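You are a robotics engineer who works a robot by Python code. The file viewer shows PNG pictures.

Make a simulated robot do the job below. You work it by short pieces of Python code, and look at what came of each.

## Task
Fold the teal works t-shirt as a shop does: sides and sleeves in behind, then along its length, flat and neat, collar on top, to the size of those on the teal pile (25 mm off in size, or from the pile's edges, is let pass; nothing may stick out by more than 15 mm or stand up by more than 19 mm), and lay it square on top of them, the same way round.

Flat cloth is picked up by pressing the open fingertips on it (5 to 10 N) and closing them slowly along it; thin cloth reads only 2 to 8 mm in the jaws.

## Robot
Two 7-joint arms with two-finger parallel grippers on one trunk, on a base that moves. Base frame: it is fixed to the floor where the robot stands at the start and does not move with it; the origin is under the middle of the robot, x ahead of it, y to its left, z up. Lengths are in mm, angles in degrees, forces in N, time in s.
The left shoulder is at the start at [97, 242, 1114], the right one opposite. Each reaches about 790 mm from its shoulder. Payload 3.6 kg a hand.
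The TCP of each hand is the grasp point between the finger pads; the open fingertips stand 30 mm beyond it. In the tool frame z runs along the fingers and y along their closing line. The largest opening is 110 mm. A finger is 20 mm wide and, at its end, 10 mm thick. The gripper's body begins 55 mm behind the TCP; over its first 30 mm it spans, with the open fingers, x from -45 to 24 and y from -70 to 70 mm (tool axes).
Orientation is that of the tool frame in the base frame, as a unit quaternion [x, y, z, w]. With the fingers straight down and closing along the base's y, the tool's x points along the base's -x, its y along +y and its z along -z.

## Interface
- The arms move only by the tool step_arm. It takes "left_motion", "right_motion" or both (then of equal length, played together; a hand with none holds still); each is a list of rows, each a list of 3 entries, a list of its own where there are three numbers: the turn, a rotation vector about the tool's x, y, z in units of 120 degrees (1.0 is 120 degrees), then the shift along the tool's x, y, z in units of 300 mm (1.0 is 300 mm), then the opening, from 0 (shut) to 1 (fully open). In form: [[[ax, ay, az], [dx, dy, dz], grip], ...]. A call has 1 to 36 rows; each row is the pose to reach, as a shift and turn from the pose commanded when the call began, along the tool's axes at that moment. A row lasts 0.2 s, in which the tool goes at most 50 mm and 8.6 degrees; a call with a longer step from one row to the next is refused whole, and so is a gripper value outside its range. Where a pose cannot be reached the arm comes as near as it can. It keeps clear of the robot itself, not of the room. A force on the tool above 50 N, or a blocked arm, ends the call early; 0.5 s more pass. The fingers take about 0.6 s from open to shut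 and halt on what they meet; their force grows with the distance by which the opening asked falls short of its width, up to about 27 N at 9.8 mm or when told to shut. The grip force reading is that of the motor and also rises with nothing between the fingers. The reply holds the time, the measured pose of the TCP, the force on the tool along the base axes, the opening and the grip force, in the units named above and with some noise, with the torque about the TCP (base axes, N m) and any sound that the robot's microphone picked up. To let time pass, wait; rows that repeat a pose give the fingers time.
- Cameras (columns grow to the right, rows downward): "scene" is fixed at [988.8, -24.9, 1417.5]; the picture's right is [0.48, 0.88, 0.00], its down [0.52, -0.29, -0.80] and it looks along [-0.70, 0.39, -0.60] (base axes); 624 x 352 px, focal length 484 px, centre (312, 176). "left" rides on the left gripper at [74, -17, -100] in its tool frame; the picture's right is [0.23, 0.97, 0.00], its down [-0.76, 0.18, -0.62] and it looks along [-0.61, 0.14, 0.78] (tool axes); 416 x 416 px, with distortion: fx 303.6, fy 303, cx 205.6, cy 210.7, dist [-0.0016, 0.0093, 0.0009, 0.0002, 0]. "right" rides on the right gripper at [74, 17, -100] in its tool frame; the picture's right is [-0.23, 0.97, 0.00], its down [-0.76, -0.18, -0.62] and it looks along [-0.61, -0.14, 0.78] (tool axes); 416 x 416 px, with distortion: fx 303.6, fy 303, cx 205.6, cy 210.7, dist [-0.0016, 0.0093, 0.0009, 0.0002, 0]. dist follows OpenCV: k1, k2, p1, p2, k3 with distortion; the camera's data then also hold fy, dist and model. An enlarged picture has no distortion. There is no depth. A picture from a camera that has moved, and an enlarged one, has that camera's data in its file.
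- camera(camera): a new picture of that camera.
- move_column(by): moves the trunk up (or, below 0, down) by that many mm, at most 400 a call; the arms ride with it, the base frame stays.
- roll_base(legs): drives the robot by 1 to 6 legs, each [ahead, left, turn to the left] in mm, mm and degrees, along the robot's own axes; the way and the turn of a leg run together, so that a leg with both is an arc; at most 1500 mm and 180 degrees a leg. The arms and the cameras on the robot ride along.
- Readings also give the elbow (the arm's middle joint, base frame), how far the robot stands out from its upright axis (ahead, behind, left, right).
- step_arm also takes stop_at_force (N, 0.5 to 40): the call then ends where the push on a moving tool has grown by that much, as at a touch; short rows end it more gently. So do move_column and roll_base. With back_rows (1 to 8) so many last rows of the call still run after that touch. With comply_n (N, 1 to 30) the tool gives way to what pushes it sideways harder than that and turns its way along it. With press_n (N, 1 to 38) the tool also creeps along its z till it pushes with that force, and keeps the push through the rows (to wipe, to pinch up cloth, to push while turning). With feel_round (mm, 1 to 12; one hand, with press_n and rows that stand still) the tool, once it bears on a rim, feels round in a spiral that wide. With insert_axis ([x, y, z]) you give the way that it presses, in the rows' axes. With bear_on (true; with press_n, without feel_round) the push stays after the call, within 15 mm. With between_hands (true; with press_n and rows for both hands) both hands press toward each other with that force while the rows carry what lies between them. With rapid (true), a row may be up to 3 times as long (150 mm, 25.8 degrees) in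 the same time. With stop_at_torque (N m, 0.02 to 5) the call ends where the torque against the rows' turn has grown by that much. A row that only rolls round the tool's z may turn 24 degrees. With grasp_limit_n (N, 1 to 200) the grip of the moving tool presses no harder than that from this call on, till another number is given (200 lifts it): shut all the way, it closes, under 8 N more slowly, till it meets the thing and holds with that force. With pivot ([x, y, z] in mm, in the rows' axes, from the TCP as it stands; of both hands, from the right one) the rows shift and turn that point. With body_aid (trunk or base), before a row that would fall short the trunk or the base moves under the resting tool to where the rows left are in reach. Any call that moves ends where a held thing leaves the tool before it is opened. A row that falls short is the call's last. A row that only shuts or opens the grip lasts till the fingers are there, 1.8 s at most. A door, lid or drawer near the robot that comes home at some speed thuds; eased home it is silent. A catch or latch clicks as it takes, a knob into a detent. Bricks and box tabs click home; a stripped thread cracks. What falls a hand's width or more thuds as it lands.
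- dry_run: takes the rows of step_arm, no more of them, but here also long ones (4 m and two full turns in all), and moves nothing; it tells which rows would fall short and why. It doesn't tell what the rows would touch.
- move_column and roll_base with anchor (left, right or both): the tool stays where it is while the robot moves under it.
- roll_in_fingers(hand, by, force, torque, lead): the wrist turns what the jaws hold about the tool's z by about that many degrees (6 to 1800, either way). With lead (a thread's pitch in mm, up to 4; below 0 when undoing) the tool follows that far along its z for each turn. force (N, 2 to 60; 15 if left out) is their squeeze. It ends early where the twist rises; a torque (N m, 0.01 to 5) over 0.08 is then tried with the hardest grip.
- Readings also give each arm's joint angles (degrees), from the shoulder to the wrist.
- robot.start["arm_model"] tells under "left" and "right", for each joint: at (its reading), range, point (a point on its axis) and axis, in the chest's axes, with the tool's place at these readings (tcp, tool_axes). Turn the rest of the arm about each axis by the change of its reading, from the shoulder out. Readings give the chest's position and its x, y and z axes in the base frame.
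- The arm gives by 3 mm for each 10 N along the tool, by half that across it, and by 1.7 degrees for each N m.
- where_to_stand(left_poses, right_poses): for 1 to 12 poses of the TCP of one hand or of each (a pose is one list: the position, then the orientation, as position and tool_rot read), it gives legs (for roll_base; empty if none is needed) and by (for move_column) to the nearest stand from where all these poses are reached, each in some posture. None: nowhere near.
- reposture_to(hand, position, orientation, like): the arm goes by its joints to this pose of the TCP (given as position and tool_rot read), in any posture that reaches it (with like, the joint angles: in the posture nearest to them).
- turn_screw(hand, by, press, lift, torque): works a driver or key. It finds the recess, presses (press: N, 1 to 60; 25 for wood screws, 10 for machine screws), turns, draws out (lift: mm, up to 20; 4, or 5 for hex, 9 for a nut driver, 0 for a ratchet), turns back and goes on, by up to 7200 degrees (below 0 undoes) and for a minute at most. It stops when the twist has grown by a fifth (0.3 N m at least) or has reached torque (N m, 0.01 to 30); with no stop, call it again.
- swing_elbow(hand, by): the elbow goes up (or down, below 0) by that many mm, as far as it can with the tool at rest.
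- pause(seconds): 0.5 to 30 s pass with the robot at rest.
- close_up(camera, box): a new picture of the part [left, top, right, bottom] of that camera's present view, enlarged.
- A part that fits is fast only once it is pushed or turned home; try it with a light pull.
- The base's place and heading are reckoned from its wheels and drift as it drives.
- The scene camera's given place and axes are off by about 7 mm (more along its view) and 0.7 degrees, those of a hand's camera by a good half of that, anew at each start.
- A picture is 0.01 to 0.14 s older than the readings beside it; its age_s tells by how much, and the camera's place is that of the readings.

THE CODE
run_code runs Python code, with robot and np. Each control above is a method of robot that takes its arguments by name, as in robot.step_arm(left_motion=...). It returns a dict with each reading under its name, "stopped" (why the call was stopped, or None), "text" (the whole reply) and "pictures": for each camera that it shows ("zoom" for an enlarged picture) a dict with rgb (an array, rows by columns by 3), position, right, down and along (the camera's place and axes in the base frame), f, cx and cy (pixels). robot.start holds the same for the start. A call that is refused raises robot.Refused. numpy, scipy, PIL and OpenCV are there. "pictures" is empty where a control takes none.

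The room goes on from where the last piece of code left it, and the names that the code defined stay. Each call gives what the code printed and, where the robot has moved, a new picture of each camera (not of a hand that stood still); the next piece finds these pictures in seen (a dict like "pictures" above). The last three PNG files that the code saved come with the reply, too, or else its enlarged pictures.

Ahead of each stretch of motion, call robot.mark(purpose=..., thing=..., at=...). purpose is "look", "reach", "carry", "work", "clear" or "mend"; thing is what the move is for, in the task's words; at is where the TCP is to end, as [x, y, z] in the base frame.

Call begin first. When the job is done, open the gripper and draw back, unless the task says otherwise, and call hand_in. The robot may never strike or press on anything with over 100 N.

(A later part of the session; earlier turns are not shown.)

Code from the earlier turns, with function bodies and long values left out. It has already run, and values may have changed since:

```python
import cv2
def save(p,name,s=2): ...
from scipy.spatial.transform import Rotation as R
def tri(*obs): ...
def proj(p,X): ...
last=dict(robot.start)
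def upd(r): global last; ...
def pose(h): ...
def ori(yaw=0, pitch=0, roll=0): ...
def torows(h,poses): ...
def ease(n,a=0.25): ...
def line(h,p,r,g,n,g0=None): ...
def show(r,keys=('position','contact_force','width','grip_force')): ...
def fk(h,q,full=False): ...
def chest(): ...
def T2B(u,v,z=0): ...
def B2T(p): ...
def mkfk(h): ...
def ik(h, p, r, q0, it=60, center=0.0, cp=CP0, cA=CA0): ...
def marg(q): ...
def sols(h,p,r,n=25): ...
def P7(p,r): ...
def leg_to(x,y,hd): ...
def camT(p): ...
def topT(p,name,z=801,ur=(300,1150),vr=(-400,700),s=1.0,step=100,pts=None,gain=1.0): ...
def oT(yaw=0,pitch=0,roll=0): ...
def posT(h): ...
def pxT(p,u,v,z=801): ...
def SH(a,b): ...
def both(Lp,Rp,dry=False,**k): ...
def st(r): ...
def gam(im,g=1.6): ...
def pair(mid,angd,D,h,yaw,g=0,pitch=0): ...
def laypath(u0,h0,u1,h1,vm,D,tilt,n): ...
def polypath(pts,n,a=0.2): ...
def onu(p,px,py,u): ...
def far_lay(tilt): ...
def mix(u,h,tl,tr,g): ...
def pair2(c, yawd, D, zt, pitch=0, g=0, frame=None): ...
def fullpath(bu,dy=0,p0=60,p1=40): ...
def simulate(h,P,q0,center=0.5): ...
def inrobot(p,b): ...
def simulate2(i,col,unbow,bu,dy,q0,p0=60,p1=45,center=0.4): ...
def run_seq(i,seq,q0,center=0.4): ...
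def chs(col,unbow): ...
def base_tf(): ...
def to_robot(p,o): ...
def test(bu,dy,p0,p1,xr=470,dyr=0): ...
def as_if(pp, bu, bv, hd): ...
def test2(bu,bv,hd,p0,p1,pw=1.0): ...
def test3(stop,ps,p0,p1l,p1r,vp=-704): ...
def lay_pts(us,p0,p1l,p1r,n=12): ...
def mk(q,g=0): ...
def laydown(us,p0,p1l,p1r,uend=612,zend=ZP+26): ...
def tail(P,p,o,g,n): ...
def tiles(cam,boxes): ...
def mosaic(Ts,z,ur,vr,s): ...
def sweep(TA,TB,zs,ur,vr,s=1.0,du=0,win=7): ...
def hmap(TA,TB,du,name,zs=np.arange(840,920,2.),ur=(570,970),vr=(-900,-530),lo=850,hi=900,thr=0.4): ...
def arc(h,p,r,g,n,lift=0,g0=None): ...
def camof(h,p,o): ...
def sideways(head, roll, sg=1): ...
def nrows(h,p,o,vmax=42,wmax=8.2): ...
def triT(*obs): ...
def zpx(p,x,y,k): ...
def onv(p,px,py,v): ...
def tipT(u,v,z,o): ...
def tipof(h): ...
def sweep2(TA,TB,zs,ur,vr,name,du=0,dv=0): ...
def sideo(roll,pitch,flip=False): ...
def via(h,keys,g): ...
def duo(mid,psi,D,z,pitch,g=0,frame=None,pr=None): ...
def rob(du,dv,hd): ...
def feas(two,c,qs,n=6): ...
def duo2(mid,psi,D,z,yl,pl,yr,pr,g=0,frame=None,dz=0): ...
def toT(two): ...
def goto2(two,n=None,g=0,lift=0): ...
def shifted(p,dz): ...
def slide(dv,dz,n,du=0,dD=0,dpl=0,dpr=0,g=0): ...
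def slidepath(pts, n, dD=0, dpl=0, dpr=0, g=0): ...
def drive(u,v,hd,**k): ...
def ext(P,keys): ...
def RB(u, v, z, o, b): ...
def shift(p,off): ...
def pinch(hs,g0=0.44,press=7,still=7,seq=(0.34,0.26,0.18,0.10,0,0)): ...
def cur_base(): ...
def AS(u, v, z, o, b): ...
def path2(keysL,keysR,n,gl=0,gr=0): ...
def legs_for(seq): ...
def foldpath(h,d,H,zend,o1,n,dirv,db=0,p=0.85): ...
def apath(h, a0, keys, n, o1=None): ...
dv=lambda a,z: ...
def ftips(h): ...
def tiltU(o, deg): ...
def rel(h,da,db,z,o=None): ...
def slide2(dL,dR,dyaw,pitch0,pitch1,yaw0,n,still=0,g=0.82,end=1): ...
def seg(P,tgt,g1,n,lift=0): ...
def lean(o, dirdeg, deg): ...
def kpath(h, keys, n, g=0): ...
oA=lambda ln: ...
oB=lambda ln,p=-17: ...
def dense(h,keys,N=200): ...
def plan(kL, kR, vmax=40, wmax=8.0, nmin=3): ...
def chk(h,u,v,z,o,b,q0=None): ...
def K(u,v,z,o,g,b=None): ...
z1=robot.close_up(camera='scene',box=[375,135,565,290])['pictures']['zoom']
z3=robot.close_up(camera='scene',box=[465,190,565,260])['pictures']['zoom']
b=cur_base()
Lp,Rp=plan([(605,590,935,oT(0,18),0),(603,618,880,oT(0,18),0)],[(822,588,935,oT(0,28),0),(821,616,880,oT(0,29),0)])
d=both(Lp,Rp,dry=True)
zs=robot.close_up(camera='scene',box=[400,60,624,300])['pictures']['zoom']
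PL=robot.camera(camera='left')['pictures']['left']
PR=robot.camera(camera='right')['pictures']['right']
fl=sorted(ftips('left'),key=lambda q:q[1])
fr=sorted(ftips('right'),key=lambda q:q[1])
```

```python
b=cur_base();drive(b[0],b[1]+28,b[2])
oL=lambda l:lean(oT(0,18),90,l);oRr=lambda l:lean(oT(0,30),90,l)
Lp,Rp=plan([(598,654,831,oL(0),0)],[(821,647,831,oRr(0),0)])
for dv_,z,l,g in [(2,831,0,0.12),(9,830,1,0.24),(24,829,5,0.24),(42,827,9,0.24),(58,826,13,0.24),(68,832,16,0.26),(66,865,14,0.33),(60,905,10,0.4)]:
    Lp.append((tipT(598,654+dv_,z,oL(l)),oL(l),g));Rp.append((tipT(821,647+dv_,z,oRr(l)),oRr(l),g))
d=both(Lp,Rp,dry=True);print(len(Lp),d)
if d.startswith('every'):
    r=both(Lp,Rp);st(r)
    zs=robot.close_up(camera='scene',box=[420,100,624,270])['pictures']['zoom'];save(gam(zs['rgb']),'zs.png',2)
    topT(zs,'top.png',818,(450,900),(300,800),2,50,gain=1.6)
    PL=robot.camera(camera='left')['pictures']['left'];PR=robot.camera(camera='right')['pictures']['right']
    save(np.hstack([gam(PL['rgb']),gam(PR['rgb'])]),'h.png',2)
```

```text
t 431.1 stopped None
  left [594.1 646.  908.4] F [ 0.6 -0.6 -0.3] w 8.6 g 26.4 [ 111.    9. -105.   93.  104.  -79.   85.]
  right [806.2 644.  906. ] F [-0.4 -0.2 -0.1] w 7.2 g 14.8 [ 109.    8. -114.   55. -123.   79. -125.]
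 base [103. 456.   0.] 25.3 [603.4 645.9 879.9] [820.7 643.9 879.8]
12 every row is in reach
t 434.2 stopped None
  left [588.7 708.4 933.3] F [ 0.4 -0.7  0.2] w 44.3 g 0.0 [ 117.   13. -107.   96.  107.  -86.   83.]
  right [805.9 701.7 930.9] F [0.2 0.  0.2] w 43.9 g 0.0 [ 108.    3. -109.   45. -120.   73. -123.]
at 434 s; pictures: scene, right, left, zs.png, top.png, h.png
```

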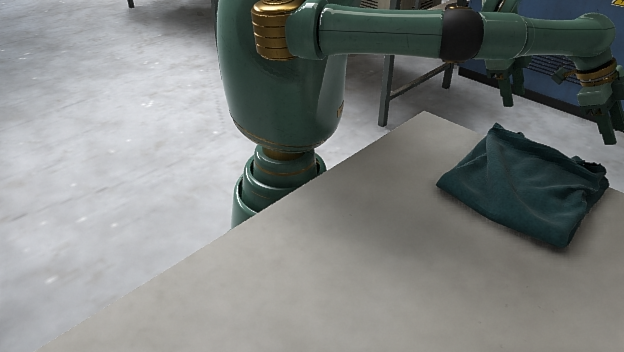

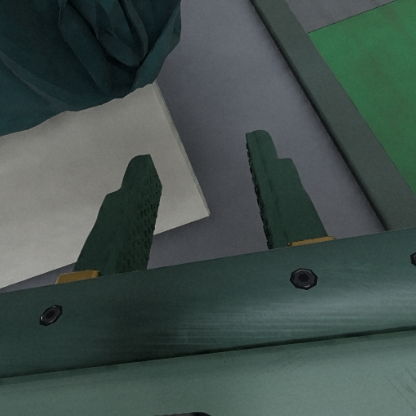

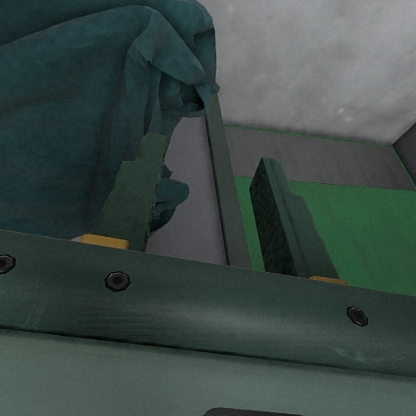

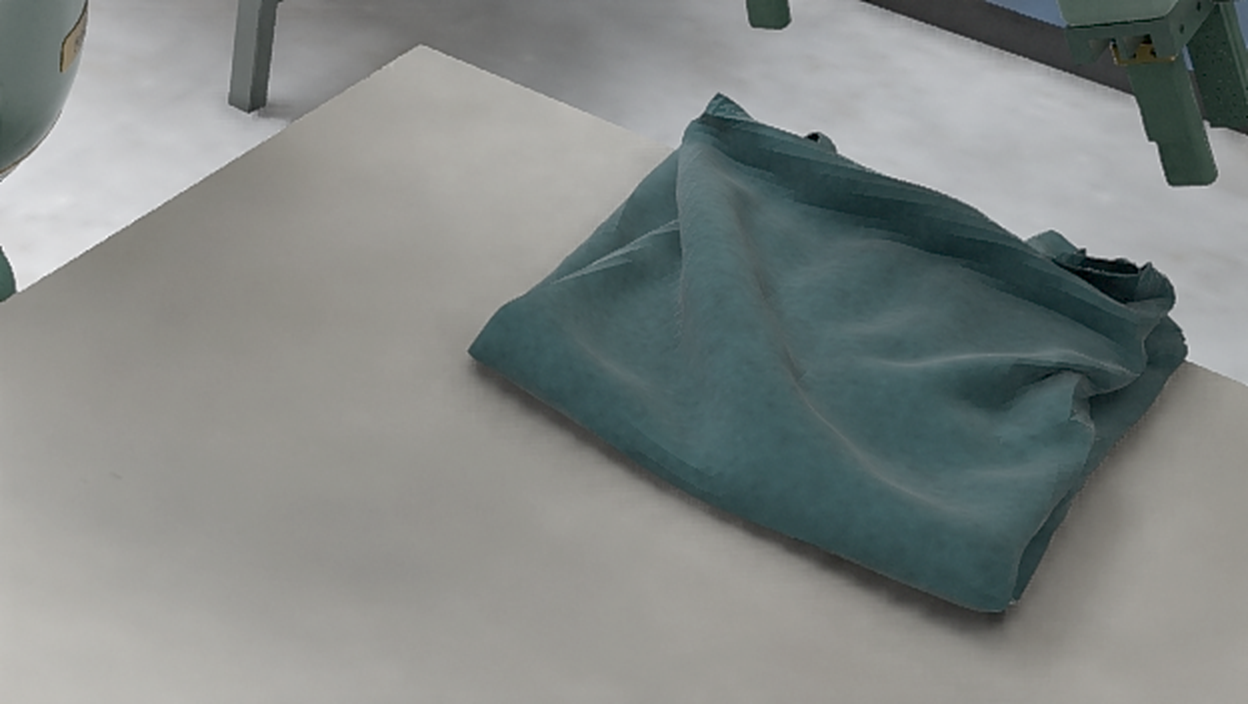

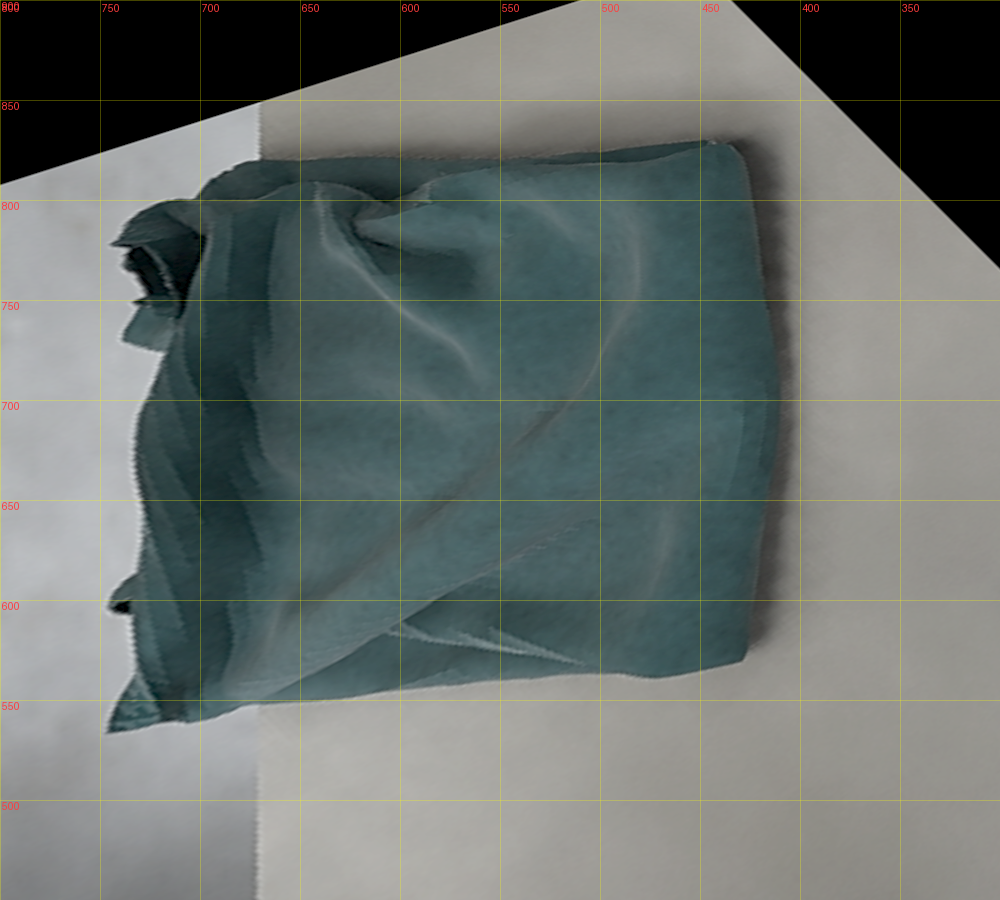

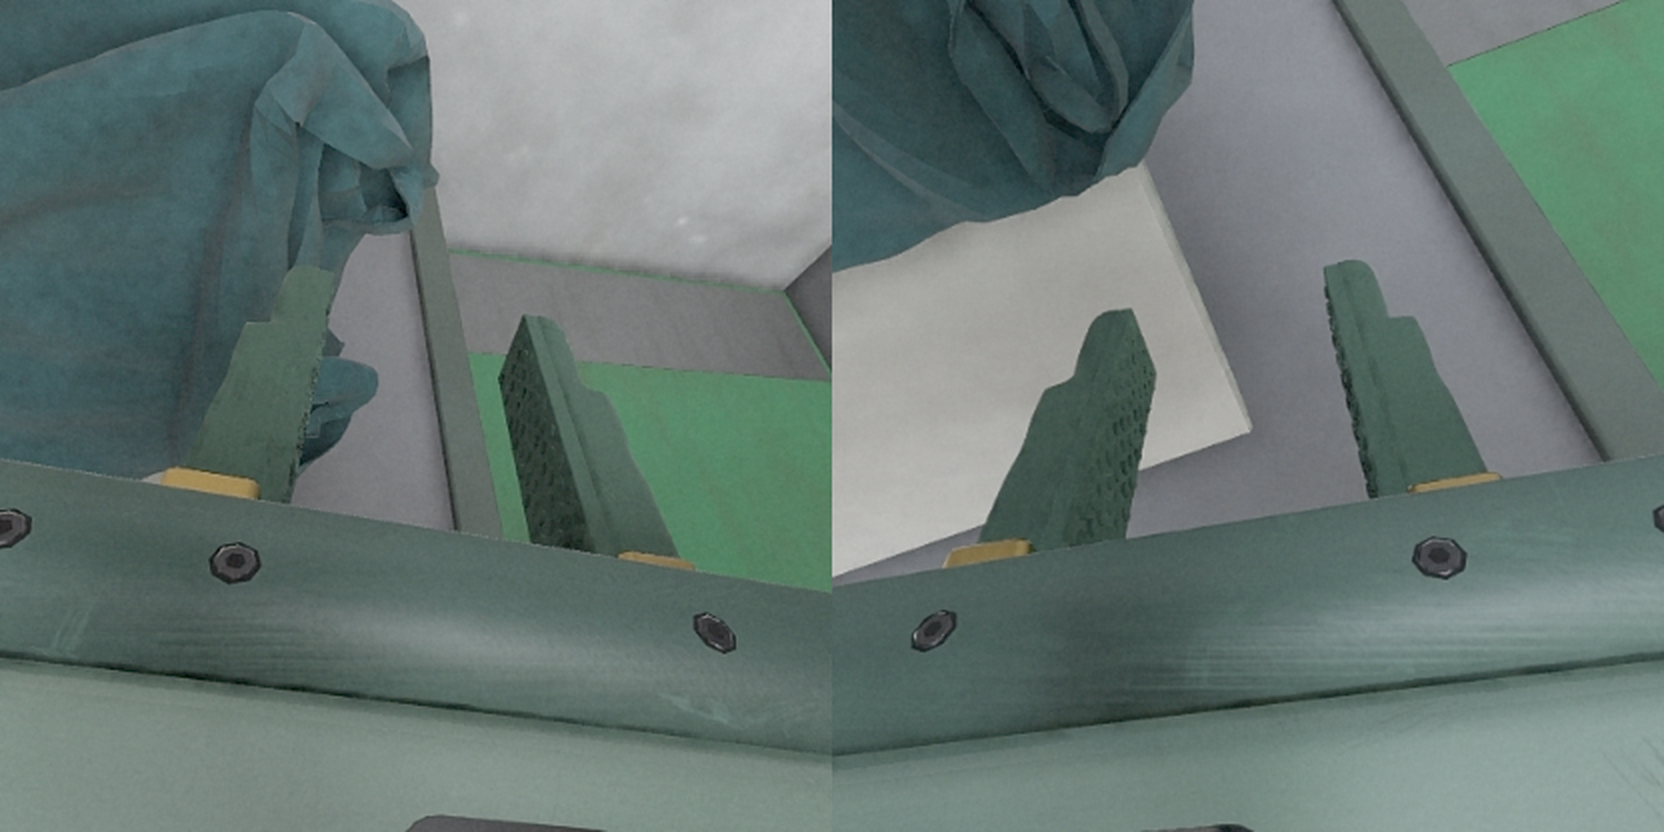

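```python
print('wall foot',pxT(PL,450/2,251/2,0),pxT(PL,787/2,289/2,0))
bE=(480,1250,-70);bP=(165,-703,0)
def so(p,yaw=-180,d=-90): return lean(oT(yaw,0),d,p)
chain={'left':[(825,700,810,so(80),bE),(825,700,810,so(65),bE),(825,700,900,so(45),bE),(825,700,1150,so(15),bE),(600,-590,1180,lean(oT(-90,0),0,10),(60,-703,0)),(750,-590,1040,lean(oT(-90,0),0,15),bP),(900,-590,880,lean(oT(-90,0),0,25),bP),(945,-590,875,lean(oT(-90,0),0,33),bP)]}
chain['right']=[(c[0]-230 if i<4 else c[0],c[1] if i<4 else -815)+c[2:] for i,c in enumerate(chain['left'])]
for h in ('left','right'):
    c=chain[h][1];p=tipT(*c[:4]);t=B2T(p);pp,oo=RB(*t,c[3],c[4])
    for s_ in sols(h,pp,oo,30)[:6]:
        q=s_[0];print(h,np.round(q),np.round(s_[1]));line_=''
        for c in chain[h]:
            q,e=chk(h,*c,q0=q);line_+=f' e{e:.0f}/m{marg(q):.0f}'
        print('    ',line_,np.round(q))
print(last['left_joint angles'],last['right_joint angles'])
```

```text
wall foot [1356.1 1055.9   -0. ] [1368.3 1953.     0. ]
left [ 43.  37. -52. 105.  17. -49. -29.] [245. 412. 897.]
      e0/m43 e0/m39 e0/m36 e0/m27 e0/m5 e0/m36 e0/m33 e0/m29 [ 89.   6. -67.  42.  68. -79. -32.]
left [ 26.  17. -22. 105.  27. -54. -67.] [194. 320. 826.]
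      e0/m39 e0/m39 e0/m35 e0/m0 e0/m2 e0/m20 e0/m26 e0/m24 [ 82.   1. -43.  42.  51. -85. -37.]
left [ 62.  44. -77. 105. 164.  49. 150.] [285. 437. 958.]
      e0/m3 e0/m0 e256/m0 e317/m0 e325/m0 e164/m0 e321/m0 e236/m0 [-66. 147.  63.  96. 164.  69. 172.]
right [  59.   16.  -84.  104.   32. -133. -128.] [ 322. -298.  904.]
      e0/m30 e0/m31 e0/m2 e0/m0 e0/m0 e0/m10 e273/m0 e0/m4 [ 113.   -1. -143.   42.  -74.   46.  -61.]
right [ 32.   5. -53. 104. 102. 108. -59.] [ 215. -244.  824.]
      e0/m30 e0/m27 e0/m13 e170/m0 e173/m0 e231/m0 e20/m0 e5/m0 [ 112.  -23.  147.   37. -130.  -44.  102.]
right [ 12. -18. -29. 104. -41. -75. 157.] [ 119. -133.  821.]
      e0/m0 e0/m0 e0/m0 e89/m0 e77/m0 e99/m0 e29/m0 e16/m0 [  98.  -14.  142.    2. -134.  -64.  123.]
[116.6, 13.3, -107.4, 95.9, 106.7, -86.5, 83.0] [107.7, 2.6, -108.6, 45.4, -119.9, 72.7, -122.9]
at 434 s; pictures: none, as the robot has not moved
```

```python
bE=(705,1260,-90)
def chain_for(h,outside=True):
    s=1 if h=='left' else -1
    yr=-90 if (h=='left' or not outside) else 90
    oe=lambda p:lean(oT(yr-90,0),-90,p);op=lambda p:lean(oT(yr,0),0,p)
    u=705+s*115;v=-703+s*115
    return [(u,700,800,oe(90),bE),(u,700,810,oe(70),bE),(u,700,900,oe(45),bE),(u,700,1150,oe(20),bE),(600,v,1180,op(15),(60,-703,0)),(750,v,1040,op(15),bP),(900,v,880,op(25),bP),(945,v,875,op(33),bP)]
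for h,outside in (('left',True),('right',True),('right',False)):
    ch=chain_for(h,outside);c=ch[1];p=tipT(*c[:4]);t=B2T(p);pp,oo=RB(*t,c[3],c[4])
    for s_ in sols(h,pp,oo,30)[:5]:
        q=s_[0];print(h,outside,np.round(q),np.round(s_[1]));line_=''
        for c in ch:
            q,e=chk(h,*c,q0=q);line_+=f' e{e:.0f}/m{marg(q):.0f}'
        print('    ',line_,np.round(q))
```

```text
left True [ 61.  35. -90. 116.   8. -99.  33.] [299. 396. 932.]
      e0/m40 e0/m28 e0/m21 e0/m14 e0/m7 e0/m16 e0/m24 e0/m23 [ 81.   0. -39.  42.  48. -86. -39.]
left True [ 20.  18. -42. 116. -13. -72. -17.] [158. 317. 816.]
      e0/m40 e0/m28 e0/m10 e109/m0 e84/m0 e105/m0 e30/m0 e16/m0 [  98.  -14.  112.    2. -104.  -65.  -57.]
left True [ 20.  18. -42. 116. 126.  72. 123.] [160. 319. 817.]
      e0/m11 e0/m26 e0/m21 e49/m0 e79/m0 e13/m0 e0/m10 e0/m8 [ 77.  -8. -15.  42. 156.  89.  81.]
left True [ 102.   18. -138.  116.  144.  110. -170.] [ 399.  318. 1087.]
      e10/m0 e0/m2 e64/m0 e235/m0 e261/m0 e213/m0 e162/m0 e141/m0 [  91.   23. -107.   75.  164.   52. -172.]
right True [ 20.  17. -41. 116. -14. -71. -18.] [ 155. -314.  814.]
      e0/m39 e0/m28 e0/m8 e109/m0 e84/m0 e105/m0 e30/m0 e16/m0 [  98.  -14.  113.    2. -104.  -65.  -57.]
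right True [ 44.  32. -70. 116.  -1. -90.  15.] [ 249. -385.  880.]
      e0/m40 e0/m28 e0/m21 e0/m0 e0/m1 e0/m0 e0/m28 e0/m25 [ 83.   2. -47.  42.  54. -85. -36.]
right True [ 18.  16. -39. 116. 127.  70. 121.] [ 150. -308.  812.]
      e0/m12 e0/m20 e0/m19 e341/m0 e308/m0 e135/m0 e0/m1 e0/m3 [ 77. -20.  19.  42. 127.  85.  68.]
right True [ 102.   18. -138.  116.  144.  110. -170.] [ 399. -318. 1087.]
      e10/m0 e0/m2 e64/m0 e235/m0 e261/m0 e213/m0 e162/m0 e141/m0 [  91.   23. -107.   75.  164.   52. -172.]
right False [  74.   33. -105.  116.   16. -104. -133.] [ 336. -389.  976.]
      e0/m37 e0/m28 e0/m21 e0/m12 e0/m11 e0/m7 e267/m0 e245/m0 [ 140.   -5. -147.   78.  -29.   14.  -58.]
right False [ 36.  29. -61. 116. 125.  85. -43.] [ 222. -371.  857.]
      e0/m40 e0/m28 e0/m19 e49/m0 e79/m0 e13/m0 e0/m10 e0/m8 [ 77.  -8. -16.  42. 156.  89. -99.]
right False [  6.  -6. -21. 116. -17. -53. 126.] [  89. -199.  803.]
      e0/m2 e0/m0 e0/m10 e110/m0 e87/m0 e108/m0 e30/m0 e16/m0 [ 97. -13.  16.   2.  -7. -67. 124.]
at 434 s; pictures: none, as the robot has not moved
```

```python
bE=(705,1220,-90)
L=legs_for([(50,680,-2),(85,965,-47),(330,1200,-90),bE]);print(np.round(L))
robot.mark(purpose='reach',thing='open end of the folded teal works t-shirt',at=[float(x) for x in T2B(820,790,860)])
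r=robot.roll_base(legs=L);upd(r);st(r);print(cur_base(),tipof('left'),tipof('right'))
print([l for l in r['text'].split('\n') if 'bump' in l or 'stop' in l or 'stands' in l])
```

```text
[[  -7.  232.  -27.]
 [ -89.  281.  -45.]
 [-132.  322.  -43.]
 [ -20.  375.    0.]]
t 442.8 stopped None
  left [710.1 668.9 933.2] F [-0.9  0.2  0. ] w 44.3 g 0.0 [ 117.   13. -107.   96.  107.  -87.   83.]
  right [604.9 478.3 930.6] F [-0.2 -0.2 -0.2] w 43.9 g 0.0 [ 108.    3. -109.   45. -120.   73. -123.]
(np.float64(705.6778393219263), np.float64(1216.3098976370854), -91.80000000000001) [710.2 658.4 905.1] [602. 463. 905.]
['stands out: [780.0, 330.0, 350.0, 310.0]']
at 443 s; pictures: scene, right, left
```

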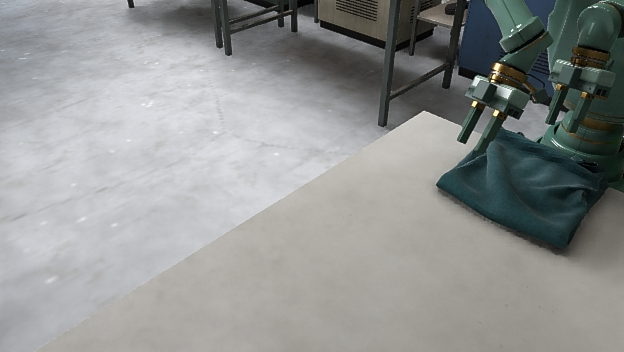

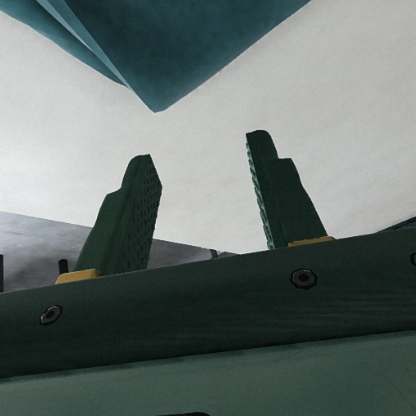

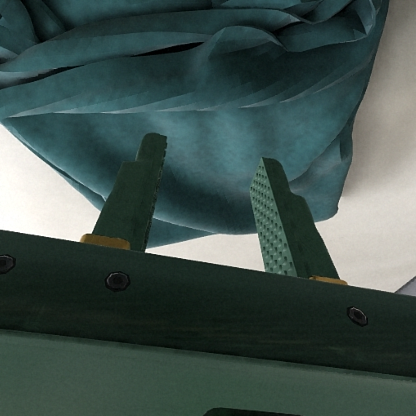

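```python
oEL=lambda p:lean(oT(-180,0),-90,p);oER=lambda p:lean(oT(0,0),-90,p)
oRn=pose('right')[1]
Lp,Rp=plan([(770,740,925,lean(oT(-150,0),-90,40),0.6,0.4),(822,800,865,oEL(68),0.8)],[(570,620,950,oRn,0.6,0.4),(530,740,965,lean(oT(-100,0),-90,25),0.8)])
d=both(Lp,Rp,dry=True);print(len(Lp),d)
if d.startswith('every'):
    r=both(Lp,Rp);st(r)
    pr=tipT(585,800,880,oER(68))
    r=robot.reposture_to(hand='right',position=[float(x) for x in pr],orientation=[float(x) for x in oER(68).as_quat()],like=[float(x) for x in last['left_joint angles']]);upd(r);st(r)
    PL=robot.camera(camera='left')['pictures']['left'];PR=robot.camera(camera='right')['pictures']['right']
    save(np.hstack([np.rot90(gam(PL['rgb']),1),np.rot90(gam(PR['rgb']),-1)]),'h.png',2)
```

```text
12 left hand would fall short: row 9, 10, 11, 12 (row 9: joint 4 at its end (1 is at the shoulder); short by 21.0 mm and 7.0 degrees; the last pose is in reach with the trunk moved by 50.0 mm; with body_aid the robot looks for a place from which the rows are in reach)
at 443 s; pictures: scene
```

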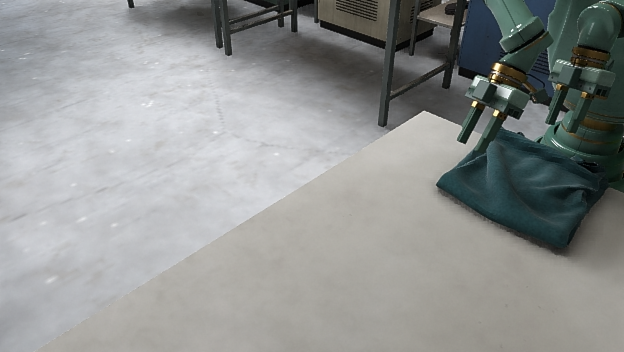

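```python
zs=robot.close_up(camera='scene',box=[420,60,624,260])['pictures']['zoom'];save(gam(zs['rgb']),'zs.png',2)
print(ftips('left'),ftips('right'))
PL=seen['left'];PR=seen['right']
print('cross fold near corner',pxT(PR,157,112,812),'far corner',pxT(PL,338,208,812),'near edge of table',pxT(PR,0,211,801),pxT(PR,218,250,801),'far edge',pxT(PL,415,278,801))
```

```text
[array([733.9, 646.2, 909.8]), array([686.4, 670.7, 900.4])] [array([625.6, 450.8, 909.6]), array([578.4, 475.2, 900.3])]
cross fold near corner [556.5 426.6 812. ] far corner [828.  405.2 812. ] near edge of table [355.3 460.3 801. ] [317.5  20.1 801. ] far edge [1063.2  -64.9  801. ]
at 443 s; pictures: zs.png
```

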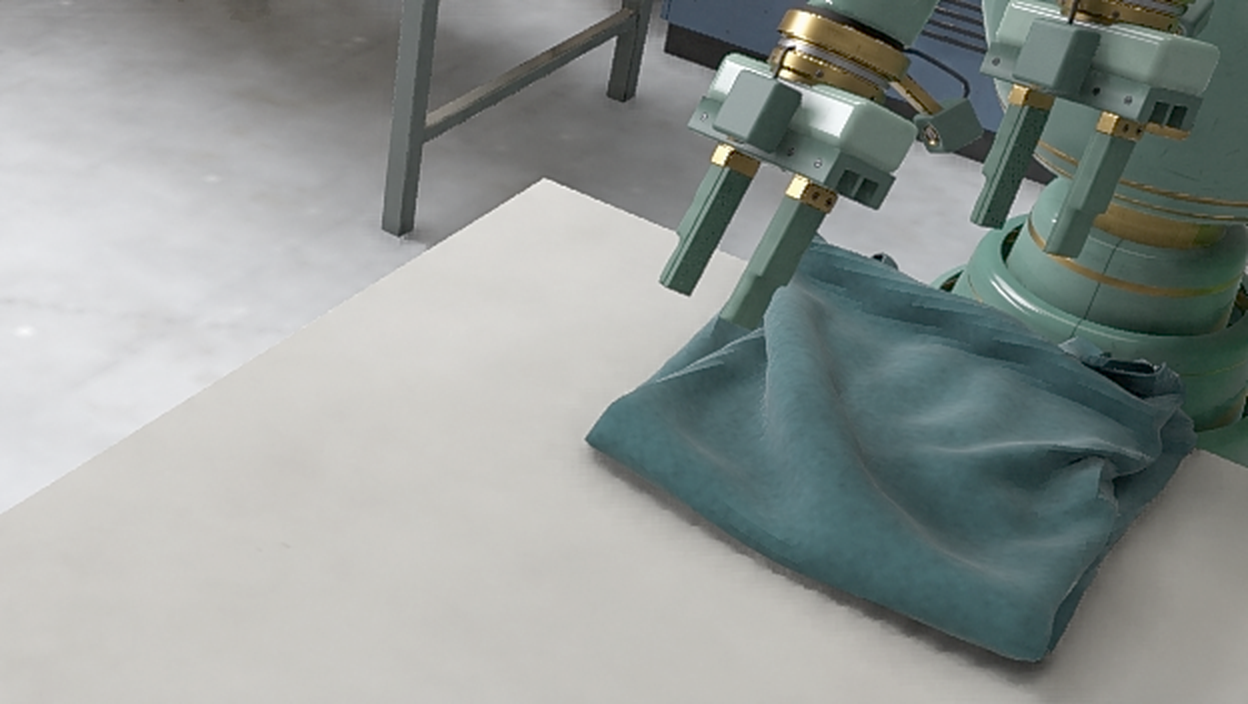

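```python
DE=-94.0
oEL=lambda p:lean(oT(DE-90,0),DE,p);oER=lambda p:lean(oT(DE+90,0),DE,p)
Lp,Rp=plan([(780,722,920,lean(oT(-152,0),DE,38),0.6,0.4),(832,755,842,oEL(62),0.8)],[(570,600,950,oRn,0.6,0.4),(520,720,965,lean(oT(-100,0),DE,25),0.8)])
d=both(Lp,Rp,dry=True);print(len(Lp),d)
if d.startswith('every'):
    r=both(Lp,Rp);st(r)
    pr=tipT(575,770,905,oER(52))
    r=robot.reposture_to(hand='right',position=[float(x) for x in pr],orientation=[float(x) for x in oER(52).as_quat()],like=[float(x) for x in last['left_joint angles']]);upd(r);st(r)
    PL=robot.camera(camera='left')['pictures']['left'];PR=robot.camera(camera='right')['pictures']['right']
    save(np.hstack([np.rot90(gam(PL['rgb']),1),np.rot90(gam(PR['rgb']),-1)]),'h.png',2)
```

```text
12 every row is in reach
t 445.6 stopped None
  left [834.4 781.9 856.2] F [-0.7 -0.2  0. ] w 86.8 g 0.2 [ 102.   27. -136.  141.   46. -127.   84.]
  right [520.7 733.3 992.2] F [ 0.1 -0.1  0.1] w 87.8 g 0.1 [ 134.   42. -115.  126. -124.   85. -113.]
Traceback (most recent call last):
  File "code157", line 9, in <module>
    r=robot.reposture_to(hand='right',position=[float(x) for x in pr],orientation=[float(x) for x in oER(52).as_quat()],like=[float(x) for x in last['left_joint angles']]);upd(r);st(r)
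Refused: it found no way there; nothing moved
at 446 s; pictures: scene, right, left
```

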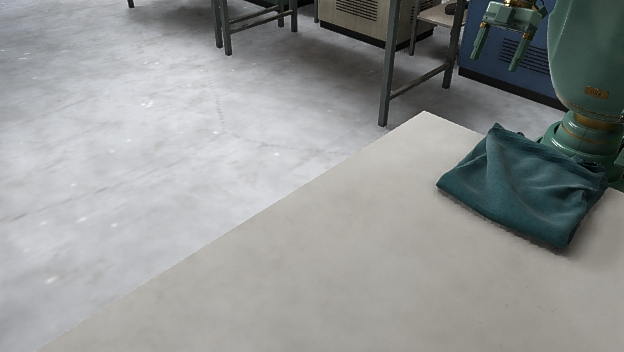

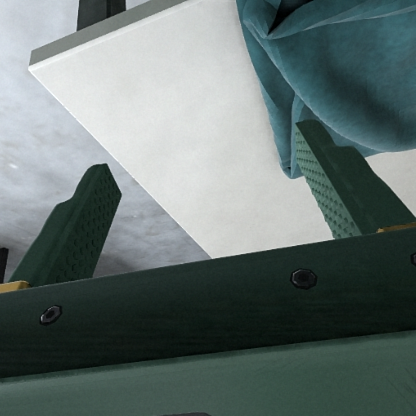

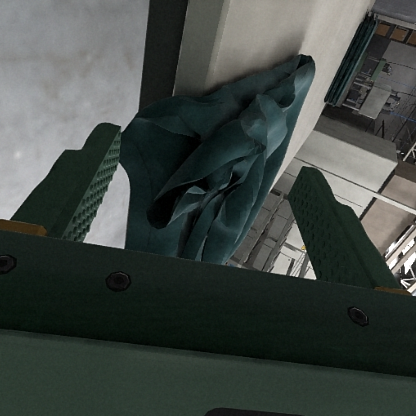

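```python
done=False
for (u,v,z,p) in [(500,700,990,60),(450,660,1000,65),(420,600,1000,70),(400,540,1010,75),(330,560,1010,75),(400,480,1020,80)]:
    o=oER(p);pr=tipT(u,v,z,o);t=B2T(pr);pp,oo=RB(*t,o,cur_base())
    q,e,el=ik('right',pp,oo,np.array([70,35,-90,100,30,-70,20.]))
    print((u,v,z,p),np.round(q),round(e,1),np.round(el))
    if e>2: continue
    try:
        r=robot.reposture_to(hand='right',position=[float(x) for x in pr],orientation=[float(x) for x in o.as_quat()],like=[float(x) for x in q]);upd(r);st(r);done=True;break
    except robot.Refused as ex: print(ex)
```

```text
(500, 700, 990, 60) [  85.   51.  -75.  144.   65. -120.   34.] 0.0 [ 306. -467. 1055.]
t 450.0 stopped None
  left [834.  782.  856.5] F [-0.5  0.1 -0.1] w 86.8 g 0.1 [ 102.   27. -136.  141.   46. -128.   84.]
  right [ 502.6  725.4 1005.3] F [-0.5 -0.2  0.1] w 87.8 g 0.0 [  86.   52.  -76.  143.   64. -118.   33.]
at 450 s; pictures: scene, right
```

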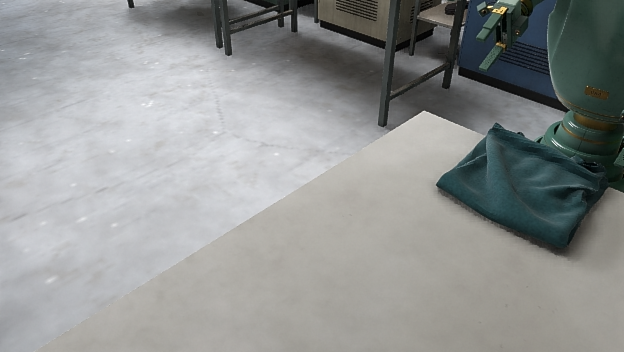

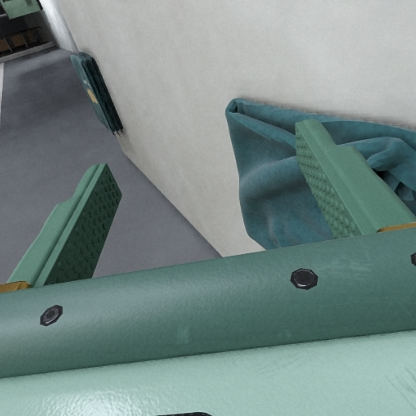

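```python
PRa=robot.camera(camera='right')['pictures']['right']
_,Rp=plan(None,[(550,740,925,oER(52),0.8),(598,768,842,oER(60),0.8)])
d=both(None,Rp,dry=True);print(len(Rp),d)
if d.startswith('every'):
    r=both(None,Rp);st(r)
PL=robot.camera(camera='left')['pictures']['left'];PR=robot.camera(camera='right')['pictures']['right']
def upright(p,name,f=None,size=(900,700),look=None,gain=1.0):
    # re-project a hand picture to a level virtual camera at the same place
    c=np.array(p['position']);al=np.array(p['along']) if look is None else (T2B(*look)-c)/np.linalg.norm(T2B(*look)-c)
    rt=np.cross(al,[0,0,1]);rt/=np.linalg.norm(rt);dn=np.cross(al,rt);f=f or p['f']*2
    W,H=size;xx,yy=np.meshgrid(np.arange(W)-W/2,np.arange(H)-H/2)
    X=c+100*(al+xx[...,None]/f*rt+yy[...,None]/f*dn)
    uv=proj(p,X.reshape(-1,3));uv=np.array(uv)[:,:2].reshape(H,W,2).astype(np.float32)
    im=cv2.remap(gam(p['rgb']),uv[...,0],uv[...,1],cv2.INTER_CUBIC)
    q=dict(rgb=im,position=c,right=rt,down=dn,along=al,f=f,cx=W/2,cy=H/2)
    if name: save(im,name,1)
    return q
ZL=robot.close_up(camera='left',box=[90,30,340,280])['pictures']['zoom'];ZR=robot.close_up(camera='right',box=[70,20,330,280])['pictures']['zoom']
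UL=upright(ZL,'ul.png',f=1000,size=(1000,900));UR=upright(ZR,'ur.png',f=1000,size=(1000,900))
```

```text
7 right hand would fall short: row 2 (row 2: joint 4 at its end (1 is at the shoulder); short by 20.0 mm and 2.0 degrees; another posture of the arm reaches the last pose; with body_aid the robot looks for a place from which the rows are in reach)
Traceback (most recent call last):
  File "code159", line 20, in <module>
    UL=upright(ZL,'ul.png',f=1000,size=(1000,900));UR=upright(ZR,'ur.png',f=1000,size=(1000,900))
  File "code159", line 14, in upright
    uv=proj(p,X.reshape(-1,3));uv=np.array(uv)[:,:2].reshape(H,W,2).astype(np.float32)
                                  ~~~~~~~~^^^^
ValueError: setting an array element with a sequence. The requested array has an inhomogeneous shape after 2 dimensions. The detected shape was (2, 900000) + inhomogeneous part.
at 450 s; pictures: scene, 540_zoom.png, 541_zoom.png
```

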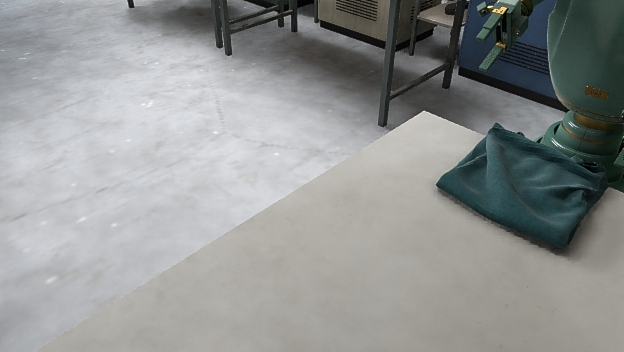

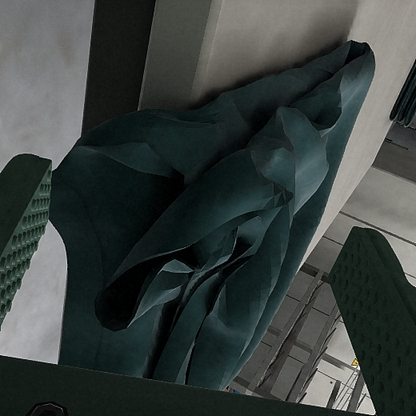

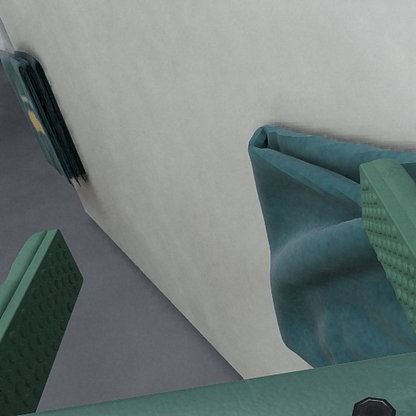

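```python
def upright(p,name,f=None,size=(900,700),look=None,g=0.55):
    c=np.array(p['position']);al=np.array(p['along']) if look is None else (T2B(*look)-c)/np.linalg.norm(T2B(*look)-c)
    rt=np.cross(al,[0,0,1]);rt/=np.linalg.norm(rt);dn=np.cross(al,rt);f=f or p['f']*2
    W,H=size;xx,yy=np.meshgrid(np.arange(W)-W/2,np.arange(H)-H/2)
    X=c+100*(al+xx[...,None]/f*rt+yy[...,None]/f*dn)
    uv=proj(p,X.reshape(-1,3))[0].reshape(H,W,2).astype(np.float32)
    src=(255*(p['rgb']/255.)**g).astype(np.uint8)
    im=cv2.remap(src,uv[...,0],uv[...,1],cv2.INTER_CUBIC)
    q=dict(rgb=im,position=c,right=rt,down=dn,along=al,f=f,cx=W/2,cy=H/2)
    if name: save(im,name,1)
    return q
_,Rp=plan(None,[(545,722,925,oER(50),0.8),(598,766,838,oER(60),0.8)])
d=both(None,Rp,dry=True);print(len(Rp),d)
if d.startswith('every'):
    r=both(None,Rp);st(r)
PL=robot.camera(camera='left')['pictures']['left'];PR=robot.camera(camera='right')['pictures']['right']
ZL=robot.close_up(camera='left',box=[90,30,340,280])['pictures']['zoom'];ZR=robot.close_up(camera='right',box=[70,20,330,280])['pictures']['zoom']
UL=upright(ZL,'ul.png',f=1000,size=(1000,900));UR=upright(ZR,'ur.png',f=1000,size=(1000,900))
```

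```text
7 every row is in reach
t 451.9 stopped None
  left [834.2 782.1 856.5] F [-0.8  0.  -0.1] w 86.8 g 0.0 [ 102.   27. -136.  141.   46. -128.   84.]
  right [599.7 792.2 853.1] F [-0.5 -0.2  0.4] w 87.8 g 0.1 [  67.   30.  -98.  136.   44. -140.   59.]
at 452 s; pictures: scene, right, ul.png, ur.png
```

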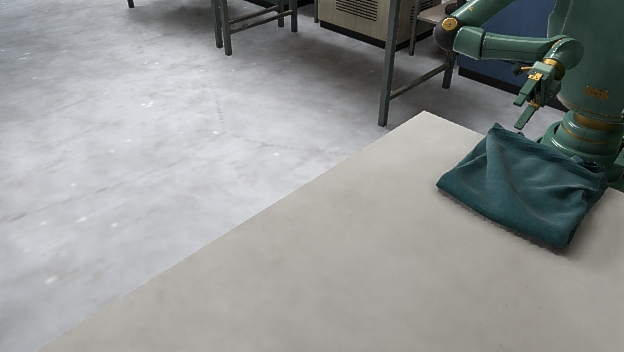

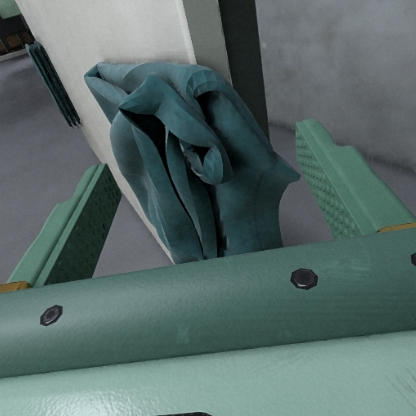

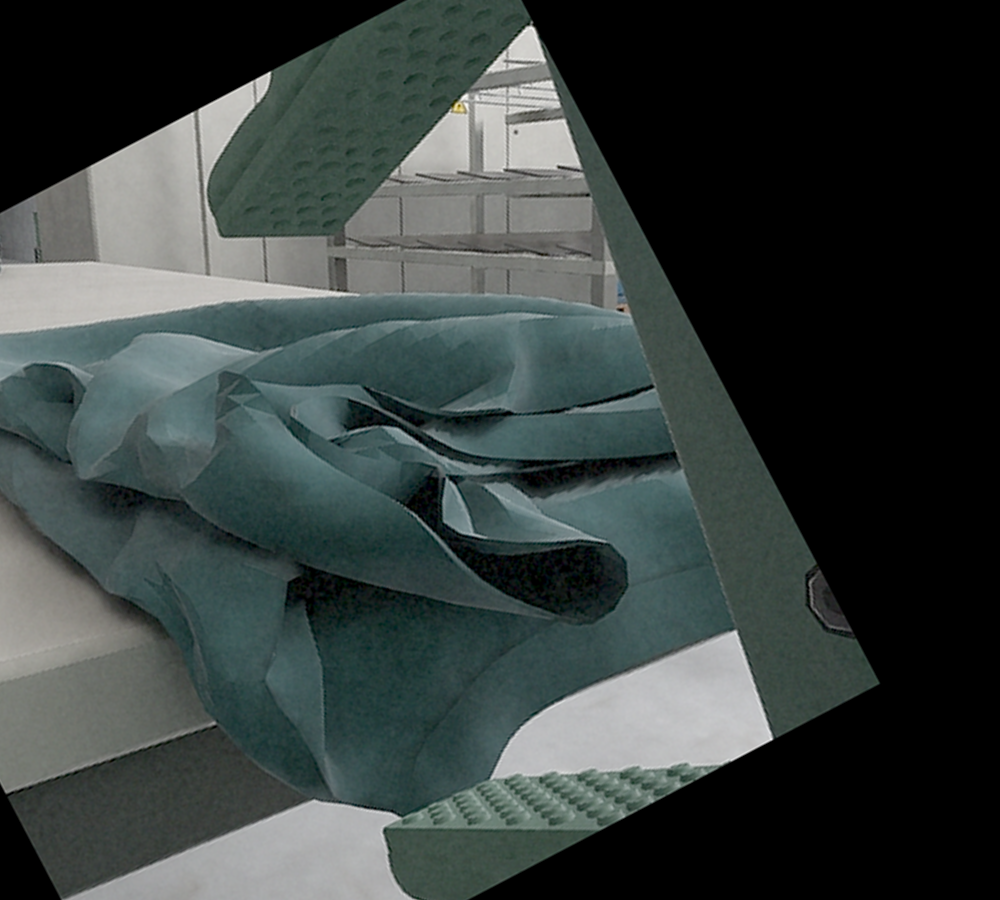

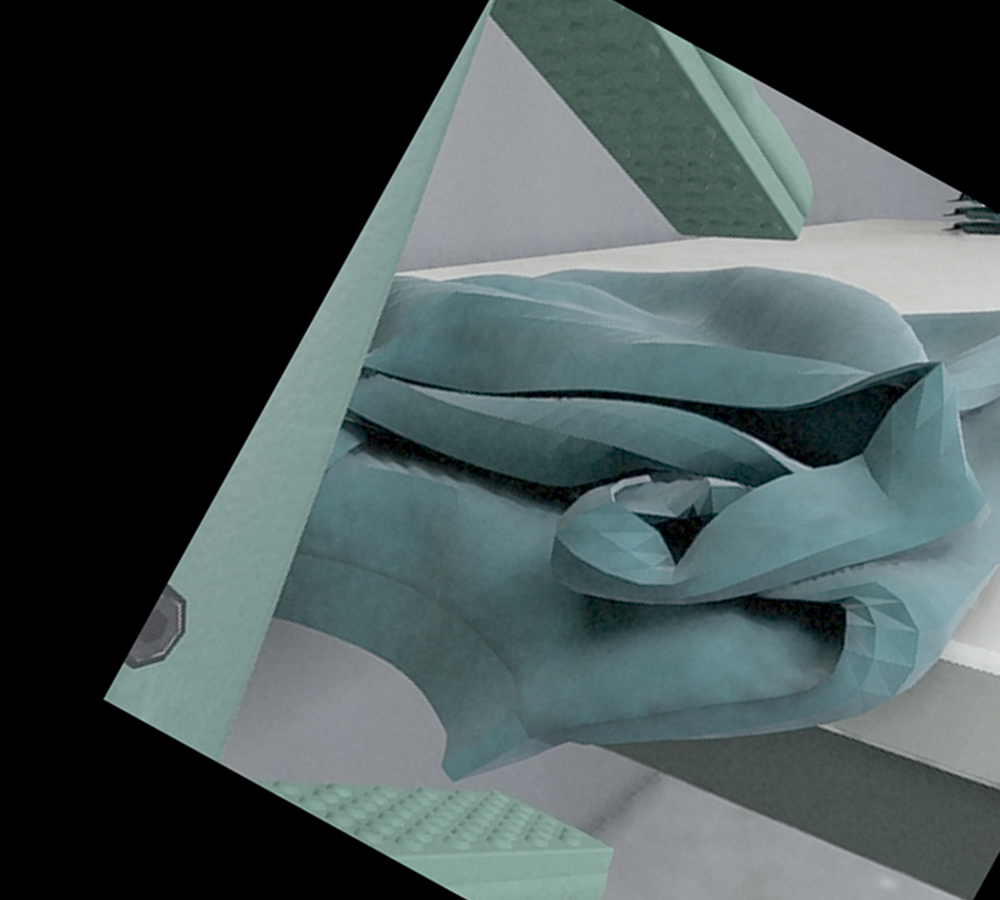

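```python
print(B2T(UL['position']),B2T(UR['position']))
print('table end',pxT(UR,1000,660,801),pxT(UR,945,645,801),pxT(UL,0,678,801),pxT(UL,160,625,801),pxT(PR,160,0,801),pxT(PL,222,0,801))
zs=robot.close_up(camera='scene',box=[420,60,624,260])['pictures']['zoom'];save(gam(zs['rgb']),'zs.png',2)
fr=sorted(ftips('right'),key=lambda q:q[2]);print(fr)
ZL2=robot.close_up(camera='left',box=[100,0,416,280])['pictures']['zoom']
```

```text
[912.78370697 872.59564192 887.7       ] [533.00658515 892.49382641 888.4       ]
table end [553.5 699.8 801. ] [563.3 699.1 801. ] [865.1 681.8 801. ] [832.3 678.8 801. ] [525.8 677.8 801. ] [888.5 684.2 801. ]
[array([599.7, 790.5, 795.8]), array([596. , 741.9, 880.5])]
at 452 s; pictures: zs.png
```

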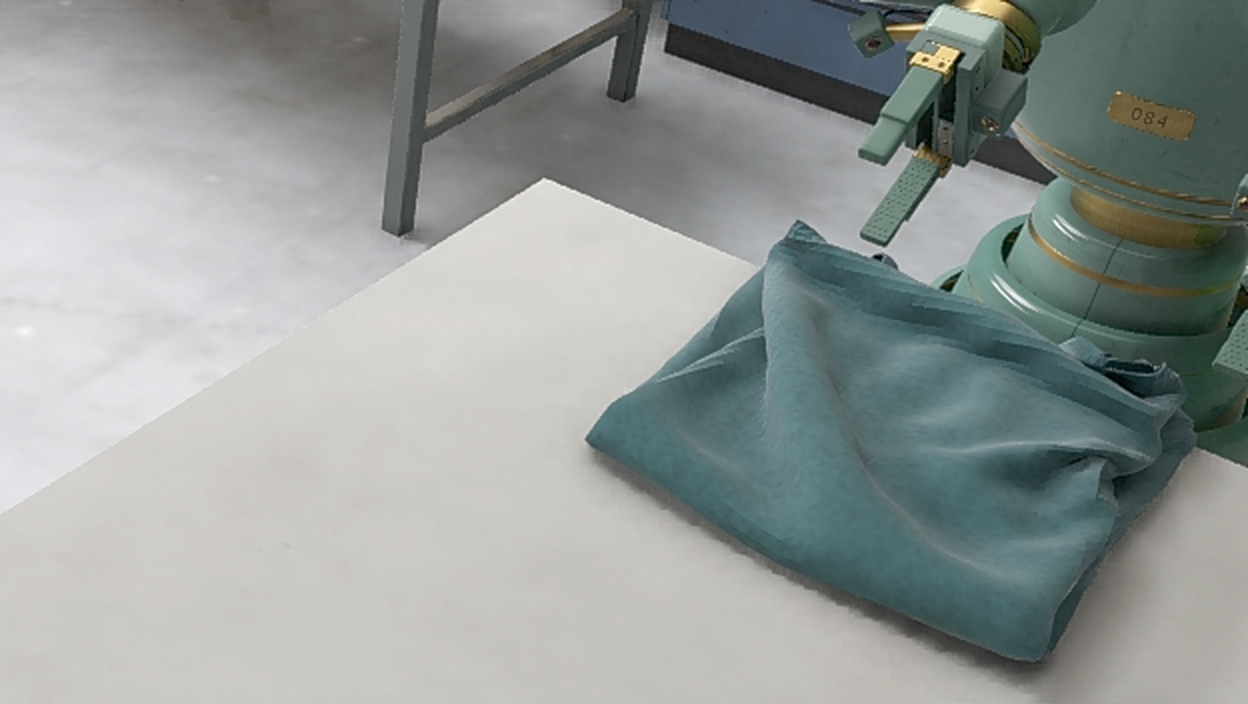

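```python
# rigid fit scene -> told from the fingertips (now and before the arms moved) and the table's edges
A=[];Bq=[]
for px_,P3 in [((872,158),fr[1]),((876,240),fr[0]),((677,287),(578.4,475.2,900.3)),((988,221),(686.4,670.7,900.4)),((1061,252),(733.9,646.2,909.8))]:
    A.append(pxT(zs,px_[0]/2,px_[1]/2,P3[2])[:2]);Bq.append(np.array(P3[:2]))
A=np.array(A);Bq=np.array(Bq);print(np.round(Bq-A,1),np.round(A))
def warp(p,ang,c,t):
    q=dict(p);Rz=R.from_euler('z',ang,degrees=True);C=T2B(c[0],c[1],0)
    q['position']=Rz.apply(np.array(p['position'])-C)+C+T2B(t[0],t[1],0)
    for k in('right','down','along'):q[k]=Rz.apply(p[k])
    return q
ang=-4.3;c=A.mean(0);Rz=R.from_euler('z',ang,degrees=True).as_matrix()[:2,:2];t=(Bq-((A-c)@Rz.T+c)).mean(0);print(t,np.round(Bq-((A-c)@Rz.T+c+t),1))
SW=warp(zs,ang,c,t)
print('end edge by scene',pxT(SW,545/2,179/2,801),pxT(SW,755/2,265/2,801),pxT(SW,1245/2,468/2,801))
for nm,a,b in [('near hem tip',(797,221),(938,364)),('near flap loop',(882,255),(650,480))]:
    print(nm,triT((SW,a[0]/2,a[1]/2),(UR,*b)))
for nm,a,b in [('far hem tip',(1165,364),(230,373)),('far flap',(1078,339),(622,560)),('far kink',(1103,460),(60,366))]:
    print(nm,triT((SW,a[0]/2,a[1]/2),(UL,*b)))
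for v in (740,720,700): print(v,'near collar pt',onv(UR,455,778,v),'near corner',onv(UR,880,640,v),'far corner',onv(UL,320,790,v))
```

```text
[[ 24.   -3.3]
 [ 27.7  -6.6]
 [ -0.5 -10.1]
 [ 15.  -10.3]
 [ 13.2 -12.1]] [[572. 745.]
 [572. 797.]
 [579. 485.]
 [671. 681.]
 [721. 658.]]
[15.88 -8.48] [[ 2.6  1.6]
 [ 2.4 -1.6]
 [-2.4 -5.5]
 [-1.3  1.8]
 [-1.3  3.7]]
end edge by scene [379.4 708.7 801. ] [549.9 696.3 801. ] [862.1 671.5 801. ]
near hem tip (array([574.4, 680.9, 851.9]), [0.3, 0.3])
near flap loop (array([621.5, 715.2, 828.7]), [1.9, 1.9])
far hem tip (array([804.5, 665. , 850.7]), [0.8, 0.8])
far flap (array([747.7, 733.6, 809. ]), [0.5, 0.5])
far kink (array([805.3, 561.5, 841.1]), [2.3, 2.3])
740 near collar pt [651.5 740.  760.5] near corner [566.3 740.  817.7] far corner [832.4 740.  790.5]
720 near collar pt [667.  720.  743.8] near corner [570.7 720.  808.4] far corner [820.3 720.  775.9]
700 near collar pt [682.6 700.  727. ] near corner [575.1 700.  799.1] far corner [808.2 700.  761.2]
at 452 s; pictures: none, as the robot has not moved
```

```python
Lp,Rp=plan([(822,745,900,oEL(42),0.55,0.8),(806,682,895,oEL(14),0.33),(802,668,868,oEL(10),0.33)],[(592,755,900,oER(42),0.55,0.8),(583,697,895,oER(14),0.33),(580,683,868,oER(10),0.33)])
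d=both(Lp,Rp,dry=True);print(len(Lp),d)
if d.startswith('every'):
    robot.mark(purpose='mend',thing='hem corners of the teal works t-shirt',at=[float(x) for x in T2B(802,668,862)])
    r=both(Lp,Rp);st(r)
    ZLb=robot.close_up(camera='left',box=[80,0,340,260])['pictures']['zoom'];ZRb=robot.close_up(camera='right',box=[70,0,330,260])['pictures']['zoom']
    ULb=upright(ZLb,'ul.png',f=1000,size=(1000,900));URb=upright(ZRb,'ur.png',f=1000,size=(1000,900))
```

```text
9 left hand would fall short: row 2 (row 2: joint 4 at its end (1 is at the shoulder); short by 18.0 mm and 4.0 degrees; another posture of the arm reaches the last pose; with body_aid the robot looks for a place from which the rows are in reach)
at 452 s; pictures: scene
```

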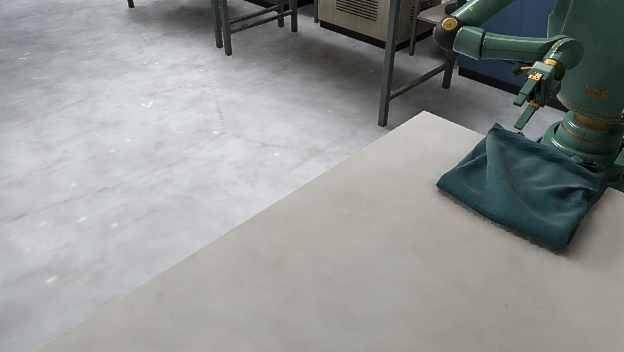

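```python
robot.mark(purpose='mend',thing='hem corners of the teal works t-shirt',at=[float(x) for x in T2B(802,668,862)])
r=robot.roll_base(legs=[[-50,0,0]]);upd(r);print(cur_base(),tipof('left'),tipof('right'))
Lp,Rp=plan([(822,755,885,oEL(42),0.55,0.8),(806,686,893,oEL(14),0.33),(802,668,870,oEL(10),0.33)],[(592,768,885,oER(42),0.55,0.8),(583,700,893,oER(14),0.33),(580,683,870,oER(10),0.33)])
d=both(Lp,Rp,dry=True);print(len(Lp),d)
if d.startswith('every'):
    r=both(Lp,Rp);st(r)
    ZLb=robot.close_up(camera='left',box=[80,0,340,260])['pictures']['zoom'];ZRb=robot.close_up(camera='right',box=[70,0,330,260])['pictures']['zoom']
    ULb=upright(ZLb,'ul.png',f=1000,size=(1000,900));URb=upright(ZRb,'ur.png',f=1000,size=(1000,900))
    zs2=robot.close_up(camera='scene',box=[470,80,624,220])['pictures']['zoom'];save(gam(zs2['rgb']),'zs.png',2)
```

```text
(np.float64(710.3556812783831), np.float64(1270.019187286367), -92.0) [834.  805.7 842.1] [600.  815.8 837.9]
9 every row is in reach
t 455.6 stopped None
  left [803.  673.5 899.7] F [-0.3  0.3  0.2] w 37.8 g 0.0 [ 114.   23. -112.   86.  116.  -81.   -7.]
  right [580.8 688.1 899.9] F [-0.1 -0.1  0. ] w 37.1 g 0.1 [  85.   23.  -68.   88.  106. -122.   12.]
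at 456 s; pictures: scene, right, left, ul.png, ur.png, zs.png
```

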